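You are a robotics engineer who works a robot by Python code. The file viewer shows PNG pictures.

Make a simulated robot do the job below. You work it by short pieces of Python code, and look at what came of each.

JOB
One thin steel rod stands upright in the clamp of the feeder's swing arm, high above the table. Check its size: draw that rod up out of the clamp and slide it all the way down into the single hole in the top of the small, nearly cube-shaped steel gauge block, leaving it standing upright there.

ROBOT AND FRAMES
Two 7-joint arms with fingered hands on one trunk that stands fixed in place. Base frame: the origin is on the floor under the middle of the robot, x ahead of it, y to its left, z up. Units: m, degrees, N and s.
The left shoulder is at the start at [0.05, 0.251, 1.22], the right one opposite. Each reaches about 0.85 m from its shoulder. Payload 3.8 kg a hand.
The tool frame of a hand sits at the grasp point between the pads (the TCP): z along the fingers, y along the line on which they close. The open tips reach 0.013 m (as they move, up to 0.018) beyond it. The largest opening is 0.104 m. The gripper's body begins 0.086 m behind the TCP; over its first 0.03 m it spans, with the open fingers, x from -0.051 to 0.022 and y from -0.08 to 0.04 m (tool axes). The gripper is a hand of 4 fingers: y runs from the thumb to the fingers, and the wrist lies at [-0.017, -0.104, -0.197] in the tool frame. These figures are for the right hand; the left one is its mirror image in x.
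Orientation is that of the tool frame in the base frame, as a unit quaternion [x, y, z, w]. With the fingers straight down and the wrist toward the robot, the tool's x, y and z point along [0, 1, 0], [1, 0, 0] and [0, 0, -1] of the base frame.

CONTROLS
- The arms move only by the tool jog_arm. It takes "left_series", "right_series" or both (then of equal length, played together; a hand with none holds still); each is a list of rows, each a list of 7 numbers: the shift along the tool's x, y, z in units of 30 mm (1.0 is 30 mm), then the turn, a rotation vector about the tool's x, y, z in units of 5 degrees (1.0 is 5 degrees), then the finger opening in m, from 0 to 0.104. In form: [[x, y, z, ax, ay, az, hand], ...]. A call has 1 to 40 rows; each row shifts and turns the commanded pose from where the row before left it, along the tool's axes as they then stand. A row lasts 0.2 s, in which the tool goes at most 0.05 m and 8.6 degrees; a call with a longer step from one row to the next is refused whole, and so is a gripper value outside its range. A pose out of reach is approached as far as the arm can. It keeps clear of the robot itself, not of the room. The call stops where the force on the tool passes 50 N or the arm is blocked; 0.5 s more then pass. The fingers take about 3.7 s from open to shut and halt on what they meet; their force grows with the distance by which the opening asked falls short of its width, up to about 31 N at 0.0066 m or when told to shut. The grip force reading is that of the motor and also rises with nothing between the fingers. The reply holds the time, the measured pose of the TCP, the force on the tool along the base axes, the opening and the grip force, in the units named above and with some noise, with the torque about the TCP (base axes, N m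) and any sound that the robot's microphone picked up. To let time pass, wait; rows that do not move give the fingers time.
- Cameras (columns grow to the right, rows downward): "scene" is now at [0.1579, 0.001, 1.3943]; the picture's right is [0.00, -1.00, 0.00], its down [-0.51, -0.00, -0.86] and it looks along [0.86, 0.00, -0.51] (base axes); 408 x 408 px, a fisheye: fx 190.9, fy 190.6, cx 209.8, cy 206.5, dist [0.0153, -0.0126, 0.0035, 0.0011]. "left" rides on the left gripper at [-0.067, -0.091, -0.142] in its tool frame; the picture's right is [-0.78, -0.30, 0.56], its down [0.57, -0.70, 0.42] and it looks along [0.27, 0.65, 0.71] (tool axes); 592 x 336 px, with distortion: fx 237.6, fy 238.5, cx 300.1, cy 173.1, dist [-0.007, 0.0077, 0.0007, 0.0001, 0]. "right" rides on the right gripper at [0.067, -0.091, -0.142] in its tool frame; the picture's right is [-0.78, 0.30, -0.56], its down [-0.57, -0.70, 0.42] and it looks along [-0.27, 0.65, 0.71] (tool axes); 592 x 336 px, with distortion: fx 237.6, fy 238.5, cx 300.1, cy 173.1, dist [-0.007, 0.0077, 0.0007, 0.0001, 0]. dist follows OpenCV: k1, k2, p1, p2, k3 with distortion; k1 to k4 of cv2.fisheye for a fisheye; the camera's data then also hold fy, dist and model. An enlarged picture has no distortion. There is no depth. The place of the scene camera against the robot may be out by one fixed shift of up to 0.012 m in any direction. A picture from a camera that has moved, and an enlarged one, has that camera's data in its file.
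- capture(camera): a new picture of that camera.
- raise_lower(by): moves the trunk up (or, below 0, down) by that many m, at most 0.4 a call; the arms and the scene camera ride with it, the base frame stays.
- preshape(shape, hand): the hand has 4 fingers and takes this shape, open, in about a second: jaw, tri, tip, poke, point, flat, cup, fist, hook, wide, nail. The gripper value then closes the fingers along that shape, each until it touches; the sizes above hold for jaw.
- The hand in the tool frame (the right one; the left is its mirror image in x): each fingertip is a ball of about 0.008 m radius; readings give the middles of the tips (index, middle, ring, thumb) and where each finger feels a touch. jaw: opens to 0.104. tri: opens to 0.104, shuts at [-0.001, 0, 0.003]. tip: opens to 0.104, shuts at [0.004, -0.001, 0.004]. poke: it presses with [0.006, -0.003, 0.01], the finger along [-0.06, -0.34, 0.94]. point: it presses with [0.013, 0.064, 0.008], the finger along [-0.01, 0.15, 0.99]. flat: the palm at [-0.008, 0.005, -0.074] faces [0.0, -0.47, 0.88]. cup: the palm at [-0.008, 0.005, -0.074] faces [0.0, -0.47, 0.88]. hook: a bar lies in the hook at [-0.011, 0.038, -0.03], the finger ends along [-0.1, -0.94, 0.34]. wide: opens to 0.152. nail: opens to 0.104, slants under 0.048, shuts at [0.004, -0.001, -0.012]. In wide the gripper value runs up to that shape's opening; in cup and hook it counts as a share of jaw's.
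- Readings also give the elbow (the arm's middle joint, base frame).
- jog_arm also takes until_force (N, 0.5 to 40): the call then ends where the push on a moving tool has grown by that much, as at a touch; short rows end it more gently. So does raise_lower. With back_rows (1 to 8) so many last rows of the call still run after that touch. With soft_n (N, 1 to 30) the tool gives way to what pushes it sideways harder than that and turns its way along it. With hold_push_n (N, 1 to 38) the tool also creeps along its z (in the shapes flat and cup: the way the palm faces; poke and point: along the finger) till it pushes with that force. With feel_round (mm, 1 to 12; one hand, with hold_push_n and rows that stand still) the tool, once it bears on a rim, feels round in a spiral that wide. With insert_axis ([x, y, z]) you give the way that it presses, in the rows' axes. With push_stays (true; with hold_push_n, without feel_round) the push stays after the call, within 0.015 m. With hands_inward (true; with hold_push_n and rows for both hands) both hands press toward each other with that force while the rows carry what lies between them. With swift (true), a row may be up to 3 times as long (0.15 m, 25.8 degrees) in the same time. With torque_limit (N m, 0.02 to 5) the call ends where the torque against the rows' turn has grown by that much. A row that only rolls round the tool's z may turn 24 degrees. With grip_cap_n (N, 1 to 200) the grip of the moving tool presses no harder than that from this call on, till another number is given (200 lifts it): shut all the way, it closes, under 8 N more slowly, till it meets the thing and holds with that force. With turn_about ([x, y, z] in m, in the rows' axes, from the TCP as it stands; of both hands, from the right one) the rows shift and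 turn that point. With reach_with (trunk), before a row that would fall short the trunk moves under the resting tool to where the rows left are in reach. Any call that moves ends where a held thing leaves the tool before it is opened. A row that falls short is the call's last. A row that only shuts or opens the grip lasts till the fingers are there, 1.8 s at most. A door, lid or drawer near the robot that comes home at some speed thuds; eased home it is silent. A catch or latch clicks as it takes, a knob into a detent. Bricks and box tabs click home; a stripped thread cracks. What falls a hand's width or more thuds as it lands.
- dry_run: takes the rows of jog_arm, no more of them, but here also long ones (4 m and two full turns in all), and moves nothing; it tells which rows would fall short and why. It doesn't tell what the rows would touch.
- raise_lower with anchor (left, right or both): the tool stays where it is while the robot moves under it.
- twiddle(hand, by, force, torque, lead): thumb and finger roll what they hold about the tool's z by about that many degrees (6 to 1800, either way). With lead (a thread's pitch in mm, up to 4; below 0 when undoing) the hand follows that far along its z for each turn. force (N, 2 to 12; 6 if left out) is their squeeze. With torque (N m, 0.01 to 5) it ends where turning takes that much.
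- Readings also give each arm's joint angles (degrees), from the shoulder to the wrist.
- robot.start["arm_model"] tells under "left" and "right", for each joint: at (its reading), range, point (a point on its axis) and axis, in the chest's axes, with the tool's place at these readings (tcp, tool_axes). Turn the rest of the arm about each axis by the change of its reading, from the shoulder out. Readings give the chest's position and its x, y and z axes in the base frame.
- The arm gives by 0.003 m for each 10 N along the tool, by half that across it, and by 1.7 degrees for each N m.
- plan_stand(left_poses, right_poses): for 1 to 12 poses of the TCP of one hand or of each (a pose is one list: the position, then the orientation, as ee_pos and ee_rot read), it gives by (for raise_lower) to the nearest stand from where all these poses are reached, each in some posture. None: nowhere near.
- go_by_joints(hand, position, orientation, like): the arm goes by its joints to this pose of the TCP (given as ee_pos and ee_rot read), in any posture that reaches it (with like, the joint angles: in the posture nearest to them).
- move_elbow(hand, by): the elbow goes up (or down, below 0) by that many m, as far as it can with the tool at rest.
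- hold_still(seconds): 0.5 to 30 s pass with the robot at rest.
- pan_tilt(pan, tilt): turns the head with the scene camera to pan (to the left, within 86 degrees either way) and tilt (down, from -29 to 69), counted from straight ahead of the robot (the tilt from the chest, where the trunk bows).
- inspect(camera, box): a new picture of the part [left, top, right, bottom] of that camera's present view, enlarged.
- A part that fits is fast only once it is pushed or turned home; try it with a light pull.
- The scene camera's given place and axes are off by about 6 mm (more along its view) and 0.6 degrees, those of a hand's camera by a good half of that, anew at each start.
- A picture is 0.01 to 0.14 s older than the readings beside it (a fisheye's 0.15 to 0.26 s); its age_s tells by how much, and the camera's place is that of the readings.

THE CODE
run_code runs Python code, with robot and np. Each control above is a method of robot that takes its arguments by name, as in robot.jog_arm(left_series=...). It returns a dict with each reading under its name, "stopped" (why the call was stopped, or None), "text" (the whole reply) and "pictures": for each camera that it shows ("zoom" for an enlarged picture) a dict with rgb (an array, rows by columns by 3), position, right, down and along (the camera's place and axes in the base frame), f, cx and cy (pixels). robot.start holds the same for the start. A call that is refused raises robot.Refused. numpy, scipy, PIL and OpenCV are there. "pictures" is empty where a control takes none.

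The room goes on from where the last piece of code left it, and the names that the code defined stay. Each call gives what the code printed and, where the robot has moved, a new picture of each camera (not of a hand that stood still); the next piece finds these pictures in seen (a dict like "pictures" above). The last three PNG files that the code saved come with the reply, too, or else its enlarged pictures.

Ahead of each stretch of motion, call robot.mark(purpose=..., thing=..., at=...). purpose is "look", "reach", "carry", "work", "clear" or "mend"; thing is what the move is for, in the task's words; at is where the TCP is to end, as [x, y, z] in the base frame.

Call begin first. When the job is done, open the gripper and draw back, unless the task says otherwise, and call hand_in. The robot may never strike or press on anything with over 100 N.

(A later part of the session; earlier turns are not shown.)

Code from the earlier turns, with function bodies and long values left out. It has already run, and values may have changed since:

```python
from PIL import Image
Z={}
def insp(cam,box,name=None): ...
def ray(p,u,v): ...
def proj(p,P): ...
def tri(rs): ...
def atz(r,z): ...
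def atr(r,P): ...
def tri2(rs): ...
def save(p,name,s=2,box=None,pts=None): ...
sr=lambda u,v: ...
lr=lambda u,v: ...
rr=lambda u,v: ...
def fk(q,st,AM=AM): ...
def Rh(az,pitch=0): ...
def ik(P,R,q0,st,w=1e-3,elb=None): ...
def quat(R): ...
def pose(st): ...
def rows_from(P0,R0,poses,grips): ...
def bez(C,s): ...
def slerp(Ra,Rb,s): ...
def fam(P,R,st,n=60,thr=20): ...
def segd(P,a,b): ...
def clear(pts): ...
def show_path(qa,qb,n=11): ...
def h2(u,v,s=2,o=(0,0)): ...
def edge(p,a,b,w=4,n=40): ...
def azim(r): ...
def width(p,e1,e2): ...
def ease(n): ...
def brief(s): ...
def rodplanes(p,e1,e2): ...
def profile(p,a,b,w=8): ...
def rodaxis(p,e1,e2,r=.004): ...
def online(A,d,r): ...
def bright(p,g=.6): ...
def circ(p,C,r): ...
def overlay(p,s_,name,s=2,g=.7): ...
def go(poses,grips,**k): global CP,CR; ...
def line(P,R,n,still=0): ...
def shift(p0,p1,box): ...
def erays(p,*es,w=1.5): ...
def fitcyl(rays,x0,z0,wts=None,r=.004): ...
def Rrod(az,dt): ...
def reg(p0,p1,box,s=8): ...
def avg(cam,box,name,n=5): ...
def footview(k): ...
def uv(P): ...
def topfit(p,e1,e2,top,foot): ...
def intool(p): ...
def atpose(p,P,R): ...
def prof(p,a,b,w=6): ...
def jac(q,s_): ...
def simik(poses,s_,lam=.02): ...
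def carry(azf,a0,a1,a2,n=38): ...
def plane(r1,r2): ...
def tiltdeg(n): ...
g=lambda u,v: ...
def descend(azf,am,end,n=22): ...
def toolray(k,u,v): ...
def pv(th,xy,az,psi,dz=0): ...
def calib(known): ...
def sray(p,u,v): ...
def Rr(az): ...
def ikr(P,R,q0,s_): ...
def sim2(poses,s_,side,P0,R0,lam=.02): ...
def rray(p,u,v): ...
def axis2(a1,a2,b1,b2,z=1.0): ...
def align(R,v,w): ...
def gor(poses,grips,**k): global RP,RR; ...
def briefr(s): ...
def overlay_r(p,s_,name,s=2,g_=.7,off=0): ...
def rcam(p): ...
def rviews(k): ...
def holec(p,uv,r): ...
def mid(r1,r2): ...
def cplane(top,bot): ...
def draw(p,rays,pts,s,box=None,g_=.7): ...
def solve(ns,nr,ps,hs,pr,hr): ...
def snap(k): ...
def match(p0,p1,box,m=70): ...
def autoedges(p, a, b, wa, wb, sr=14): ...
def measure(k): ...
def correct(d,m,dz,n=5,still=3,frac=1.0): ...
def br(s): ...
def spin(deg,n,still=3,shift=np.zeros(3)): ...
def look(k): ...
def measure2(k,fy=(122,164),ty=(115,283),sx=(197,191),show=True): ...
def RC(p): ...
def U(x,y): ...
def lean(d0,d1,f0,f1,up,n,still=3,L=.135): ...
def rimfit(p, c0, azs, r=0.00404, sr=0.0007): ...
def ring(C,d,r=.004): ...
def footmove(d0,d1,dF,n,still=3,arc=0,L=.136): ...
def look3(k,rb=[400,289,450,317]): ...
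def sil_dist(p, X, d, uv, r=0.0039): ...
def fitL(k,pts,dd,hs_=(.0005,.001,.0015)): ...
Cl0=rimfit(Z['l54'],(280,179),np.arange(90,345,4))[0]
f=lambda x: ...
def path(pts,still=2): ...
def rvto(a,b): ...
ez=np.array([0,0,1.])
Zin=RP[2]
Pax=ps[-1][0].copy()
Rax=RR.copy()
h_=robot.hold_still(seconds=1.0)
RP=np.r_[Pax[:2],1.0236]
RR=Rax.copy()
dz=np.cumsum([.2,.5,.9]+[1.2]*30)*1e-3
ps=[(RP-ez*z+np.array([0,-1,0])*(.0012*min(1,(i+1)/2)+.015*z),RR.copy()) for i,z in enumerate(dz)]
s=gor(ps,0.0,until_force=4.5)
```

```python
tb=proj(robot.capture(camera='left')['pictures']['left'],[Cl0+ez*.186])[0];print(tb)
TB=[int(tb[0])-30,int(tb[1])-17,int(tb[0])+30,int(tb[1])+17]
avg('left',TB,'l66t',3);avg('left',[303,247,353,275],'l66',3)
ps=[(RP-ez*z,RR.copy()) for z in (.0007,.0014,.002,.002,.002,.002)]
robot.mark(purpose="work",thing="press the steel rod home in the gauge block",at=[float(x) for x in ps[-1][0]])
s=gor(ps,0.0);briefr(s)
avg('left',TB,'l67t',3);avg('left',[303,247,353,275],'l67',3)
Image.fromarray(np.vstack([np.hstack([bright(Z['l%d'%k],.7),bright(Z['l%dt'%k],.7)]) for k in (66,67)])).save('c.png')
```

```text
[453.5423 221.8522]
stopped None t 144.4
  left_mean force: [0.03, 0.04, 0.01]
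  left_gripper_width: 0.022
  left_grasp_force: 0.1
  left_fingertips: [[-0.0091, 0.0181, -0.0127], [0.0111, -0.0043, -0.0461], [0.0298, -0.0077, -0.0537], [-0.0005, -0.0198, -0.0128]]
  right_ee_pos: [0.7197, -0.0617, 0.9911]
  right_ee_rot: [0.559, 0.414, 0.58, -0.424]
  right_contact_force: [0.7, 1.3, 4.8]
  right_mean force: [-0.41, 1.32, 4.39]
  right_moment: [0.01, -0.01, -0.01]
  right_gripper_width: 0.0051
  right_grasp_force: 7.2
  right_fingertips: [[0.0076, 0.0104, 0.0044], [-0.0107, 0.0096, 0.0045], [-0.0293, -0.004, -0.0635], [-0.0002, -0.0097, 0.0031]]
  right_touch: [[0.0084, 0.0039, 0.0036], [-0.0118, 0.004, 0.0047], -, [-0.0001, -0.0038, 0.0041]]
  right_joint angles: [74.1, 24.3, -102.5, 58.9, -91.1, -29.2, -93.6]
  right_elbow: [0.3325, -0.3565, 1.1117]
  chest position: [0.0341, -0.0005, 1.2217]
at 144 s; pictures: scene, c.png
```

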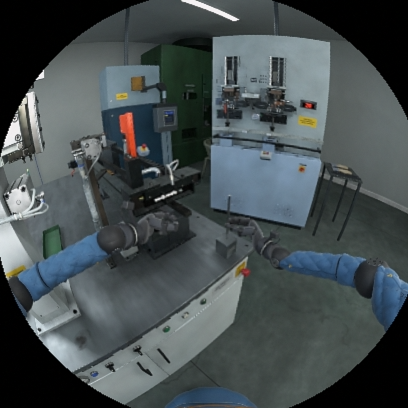

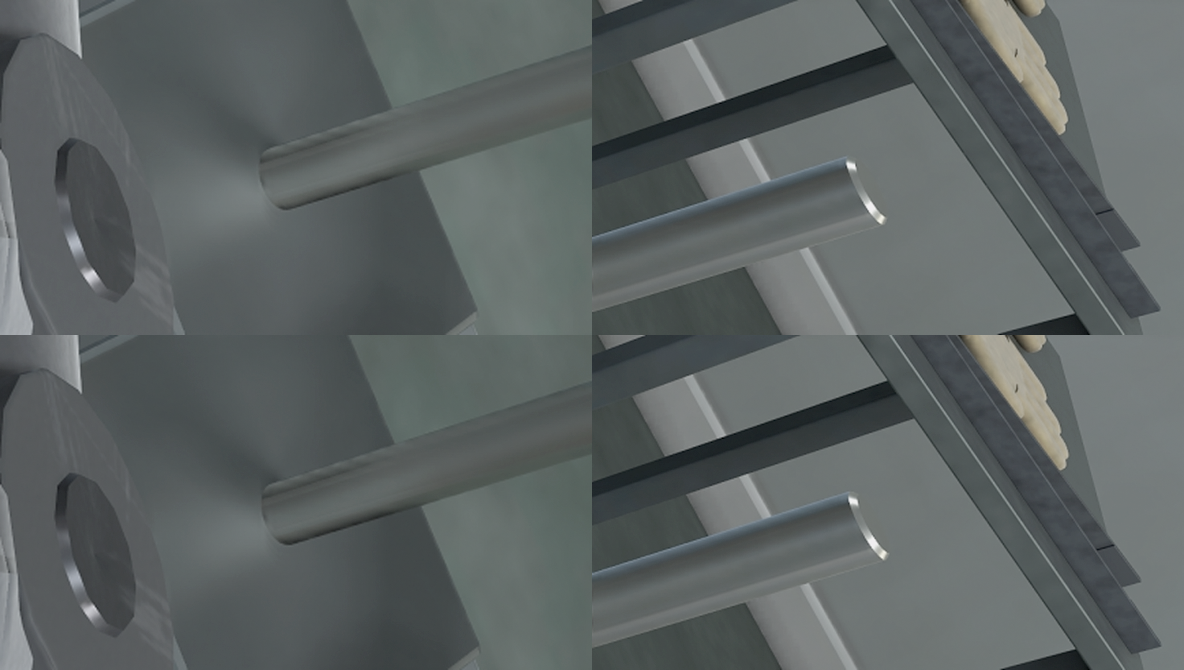

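```python
Pclear=RP-RR[:,2]*.11+ez*.06
robot.mark(purpose="clear",thing="steel rod",at=[float(x) for x in Pclear])
ps=[(RP+np.array([0,.0005,.0012]),RR.copy()),(RP+np.array([0,.001,.0024]),RR.copy())];ps.append(ps[-1])
s=gor(ps,[0.0,0.02,0.032]);briefr(s)
avg('left',TB,'l68t',3);avg('left',[303,247,353,275],'l68',3)
Image.fromarray(np.vstack([np.hstack([bright(Z['l%d'%k],.7),bright(Z['l%dt'%k],.7)]) for k in (66,68)])).save('c.png')
```

```text
stopped None t 146.0
  left_gripper_width: 0.022
  left_grasp_force: 0.0
  left_fingertips: [[-0.0091, 0.0181, -0.0127], [0.0111, -0.0043, -0.0461], [0.0298, -0.0077, -0.0537], [-0.0005, -0.0198, -0.0128]]
  right_ee_pos: [0.7194, -0.0614, 0.9915]
  right_ee_rot: [0.559, 0.415, 0.579, -0.424]
  right_contact_force: [-0.6, 0.0, 0.6]
  right_moment: [-0.02, -0.01, 0.03]
  right_gripper_width: 0.0312
  right_grasp_force: 0.0
  right_fingertips: [[0.009, 0.0227, 0.0041], [-0.0114, 0.0237, 0.0047], [-0.03, -0.0071, -0.0556], [0.0001, -0.0238, 0.0037]]
  right_joint angles: [74.2, 24.5, -102.2, 59.5, -90.6, -28.7, -94.5]
  right_elbow: [0.3364, -0.3597, 1.1086]
  chest position: [0.0346, -0.0008, 1.2216]
at 146 s; pictures: scene, right, c.png
```

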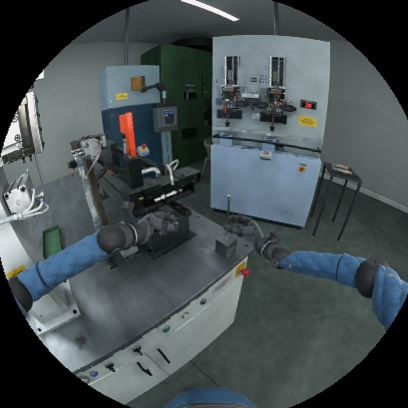

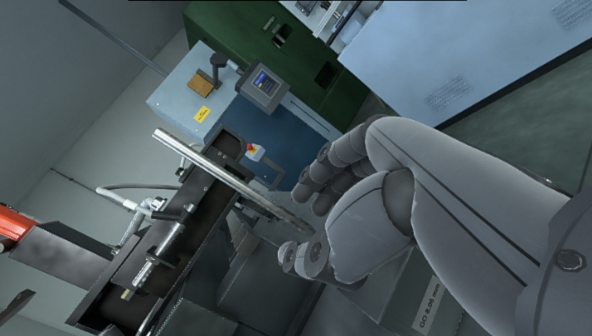

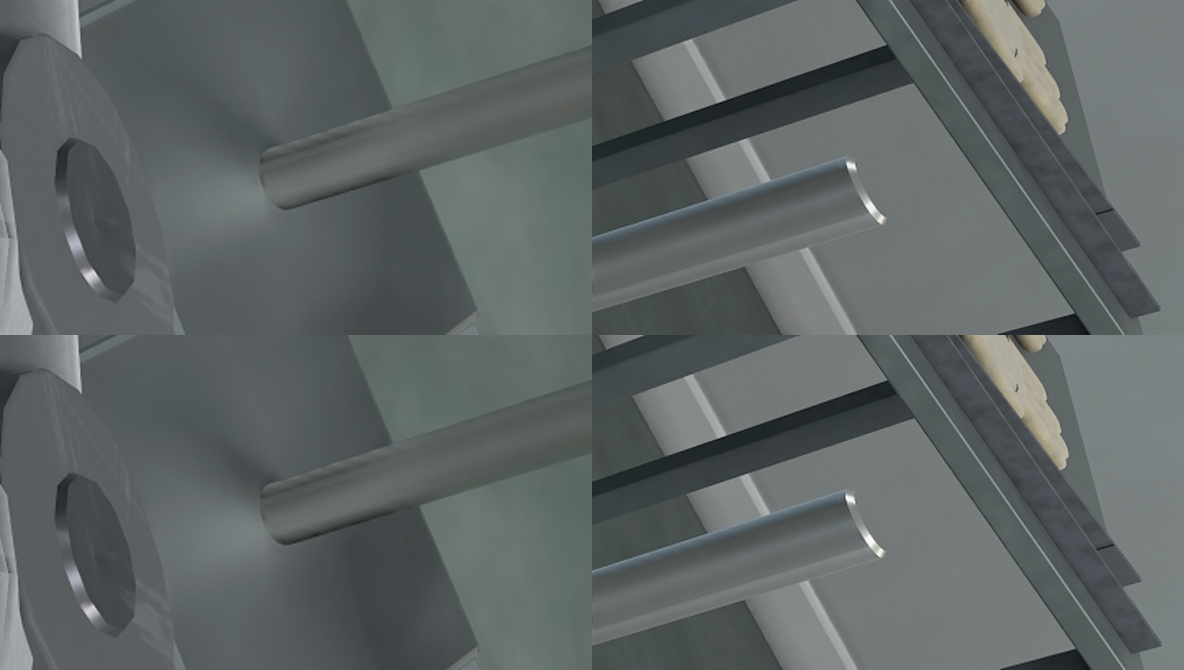

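```python
zb=RR[:,2].copy();P0=RP.copy()
ps=[(P0-zb*.11*t+ez*.06*t*t,RR.copy()) for t in ease(8)]
print(robot.dry_run(right_series=rows_from(RP,RR,ps,[.04]*len(ps)))['text'])
robot.mark(purpose="clear",thing="steel rod",at=[float(x) for x in ps[-1][0]])
s=gor(ps,0.045);briefr(s)
pt=avg('left',TB,'l69t',3);pf=avg('left',[303,247,353,275],'l69',3)
def along_axis(r,C,d):
    o,v=r;A=np.array([d,-v]).T;x=np.linalg.lstsq(A,o-C,rcond=None)[0];return x[0],np.linalg.norm(A@x-(o-C))
print('whole length (foot on the top)',along_axis(ray(Z['l54t'],491,132),Cl0+np.array([.004,.0065,.0004]),U(-.0139,.1004)))
print('length above the block now',along_axis(ray(pt,278,189),Cl0,ez))
avg('scene',[195,178,275,258],'s69w',3);avg('scene',[40,110,280,350],'s69a',2)
Image.fromarray(np.hstack([draw(Z['s69w'],[],[],2),draw(Z['s69a'],[],[],2)])).save('a.png')
Image.fromarray(np.hstack([bright(pf,.7),draw(pt,[],[(278,189)],1)])).save('c.png')
sh=avg('scene',[210,220,244,254],'s69h',3);print('block shift px',match(Z['s29h'],sh,[95,260,295,395],8))
```

```text
every row is in reach
right fingertips at the last pose, as now bent (base frame): [[0.71, -0.17, 1.058], [0.711, -0.169, 1.038], [0.664, -0.216, 1.017], [0.665, -0.156, 1.049]]
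stopped None t 148.0
  left_gripper_width: 0.022
  left_grasp_force: 0.1
  left_fingertips: [[-0.0091, 0.0181, -0.0127], [0.0111, -0.0043, -0.0461], [0.0298, -0.0077, -0.0537], [-0.0005, -0.0198, -0.0128]]
  right_ee_pos: [0.6868, -0.1651, 1.0473]
  right_ee_rot: [0.56, 0.414, 0.579, -0.424]
  right_contact_force: [-0.2, 0.2, -0.7]
  right_moment: [0.01, 0.05, 0.0]
  right_gripper_width: 0.0442
  right_grasp_force: 0.2
  right_fingertips: [[0.0101, 0.0295, 0.0037], [-0.0116, 0.0292, 0.0036], [-0.0306, -0.0071, -0.0543], [-0.0005, -0.0312, 0.0024]]
  right_joint angles: [80.3, 44.6, -103.0, 78.3, -95.0, -26.0, -90.0]
  right_elbow: [0.291, -0.4587, 1.1525]
  chest position: [0.0341, -0.0011, 1.2219]
whole length (foot on the top) (np.float64(0.24598305720909874), np.float64(0.00015574199785106286))
length above the block now (np.float64(0.18319271842371035), np.float64(0.000856920656304647))
block shift px (array([-0.6875, -0.5625]), np.float32(0.83404505))
at 148 s; pictures: scene, right, a.png, c.png
```

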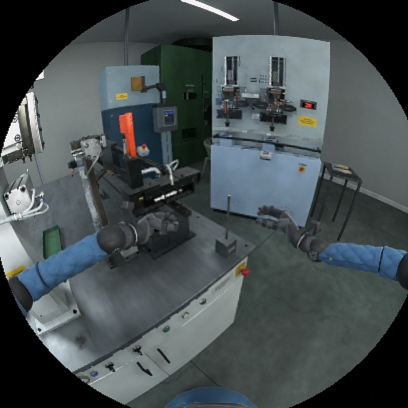

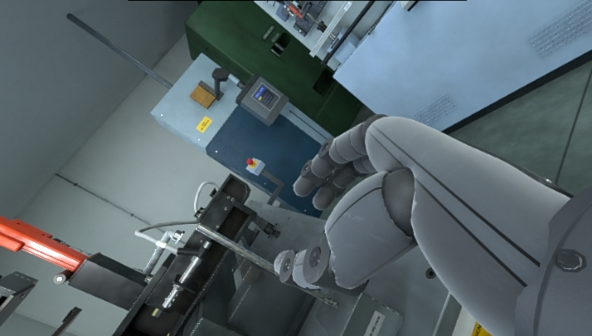

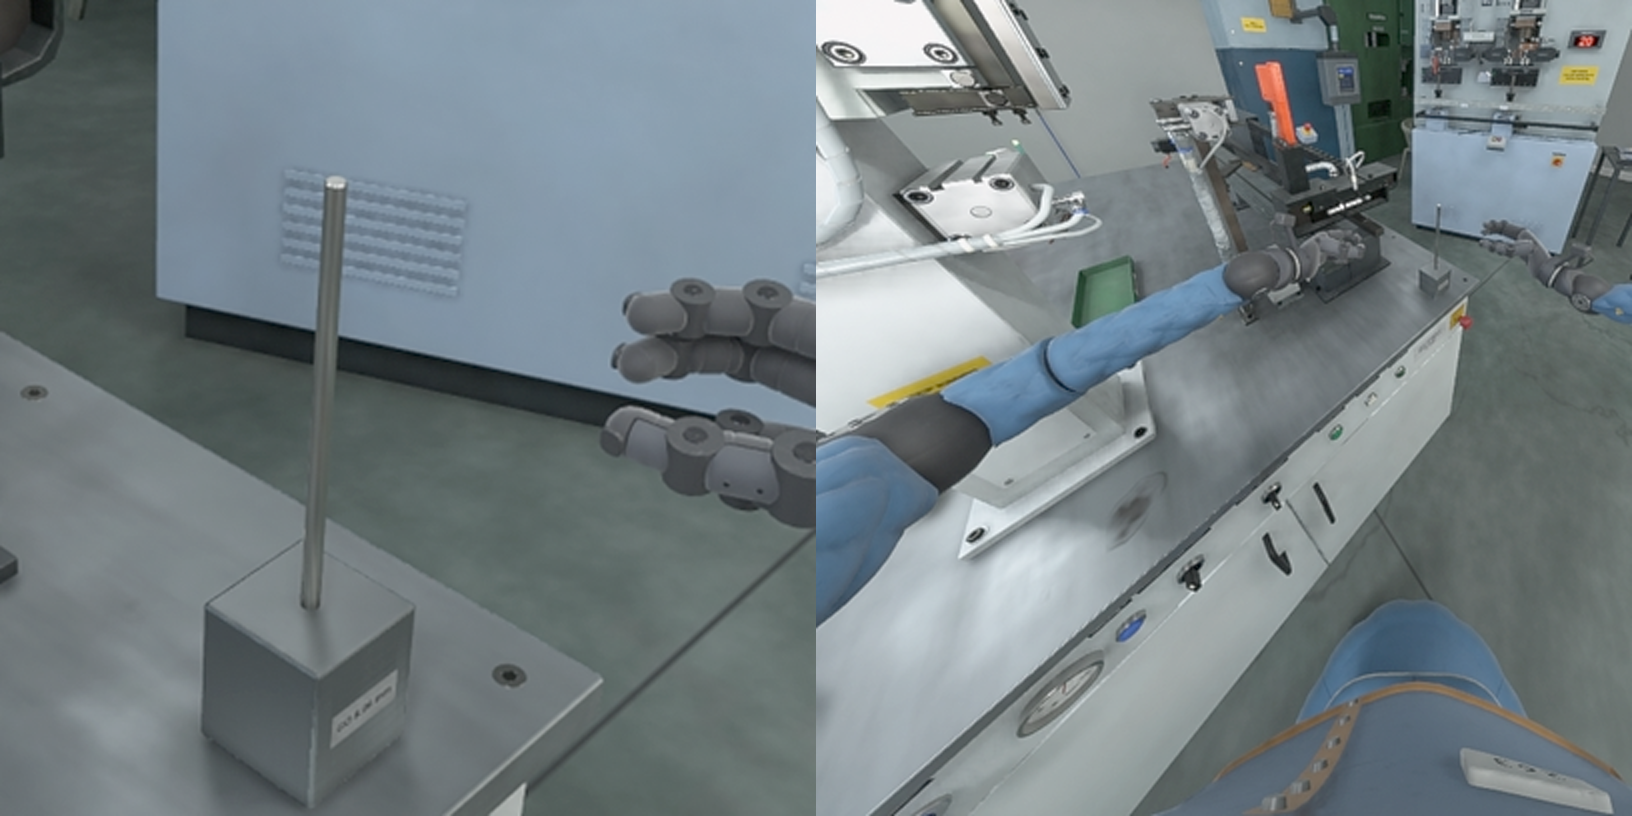

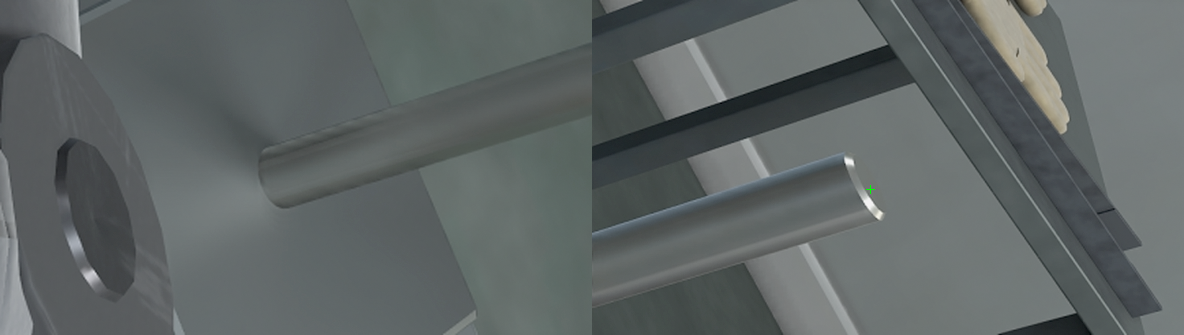

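Request:
hand_in()

```text
Handed in.
```

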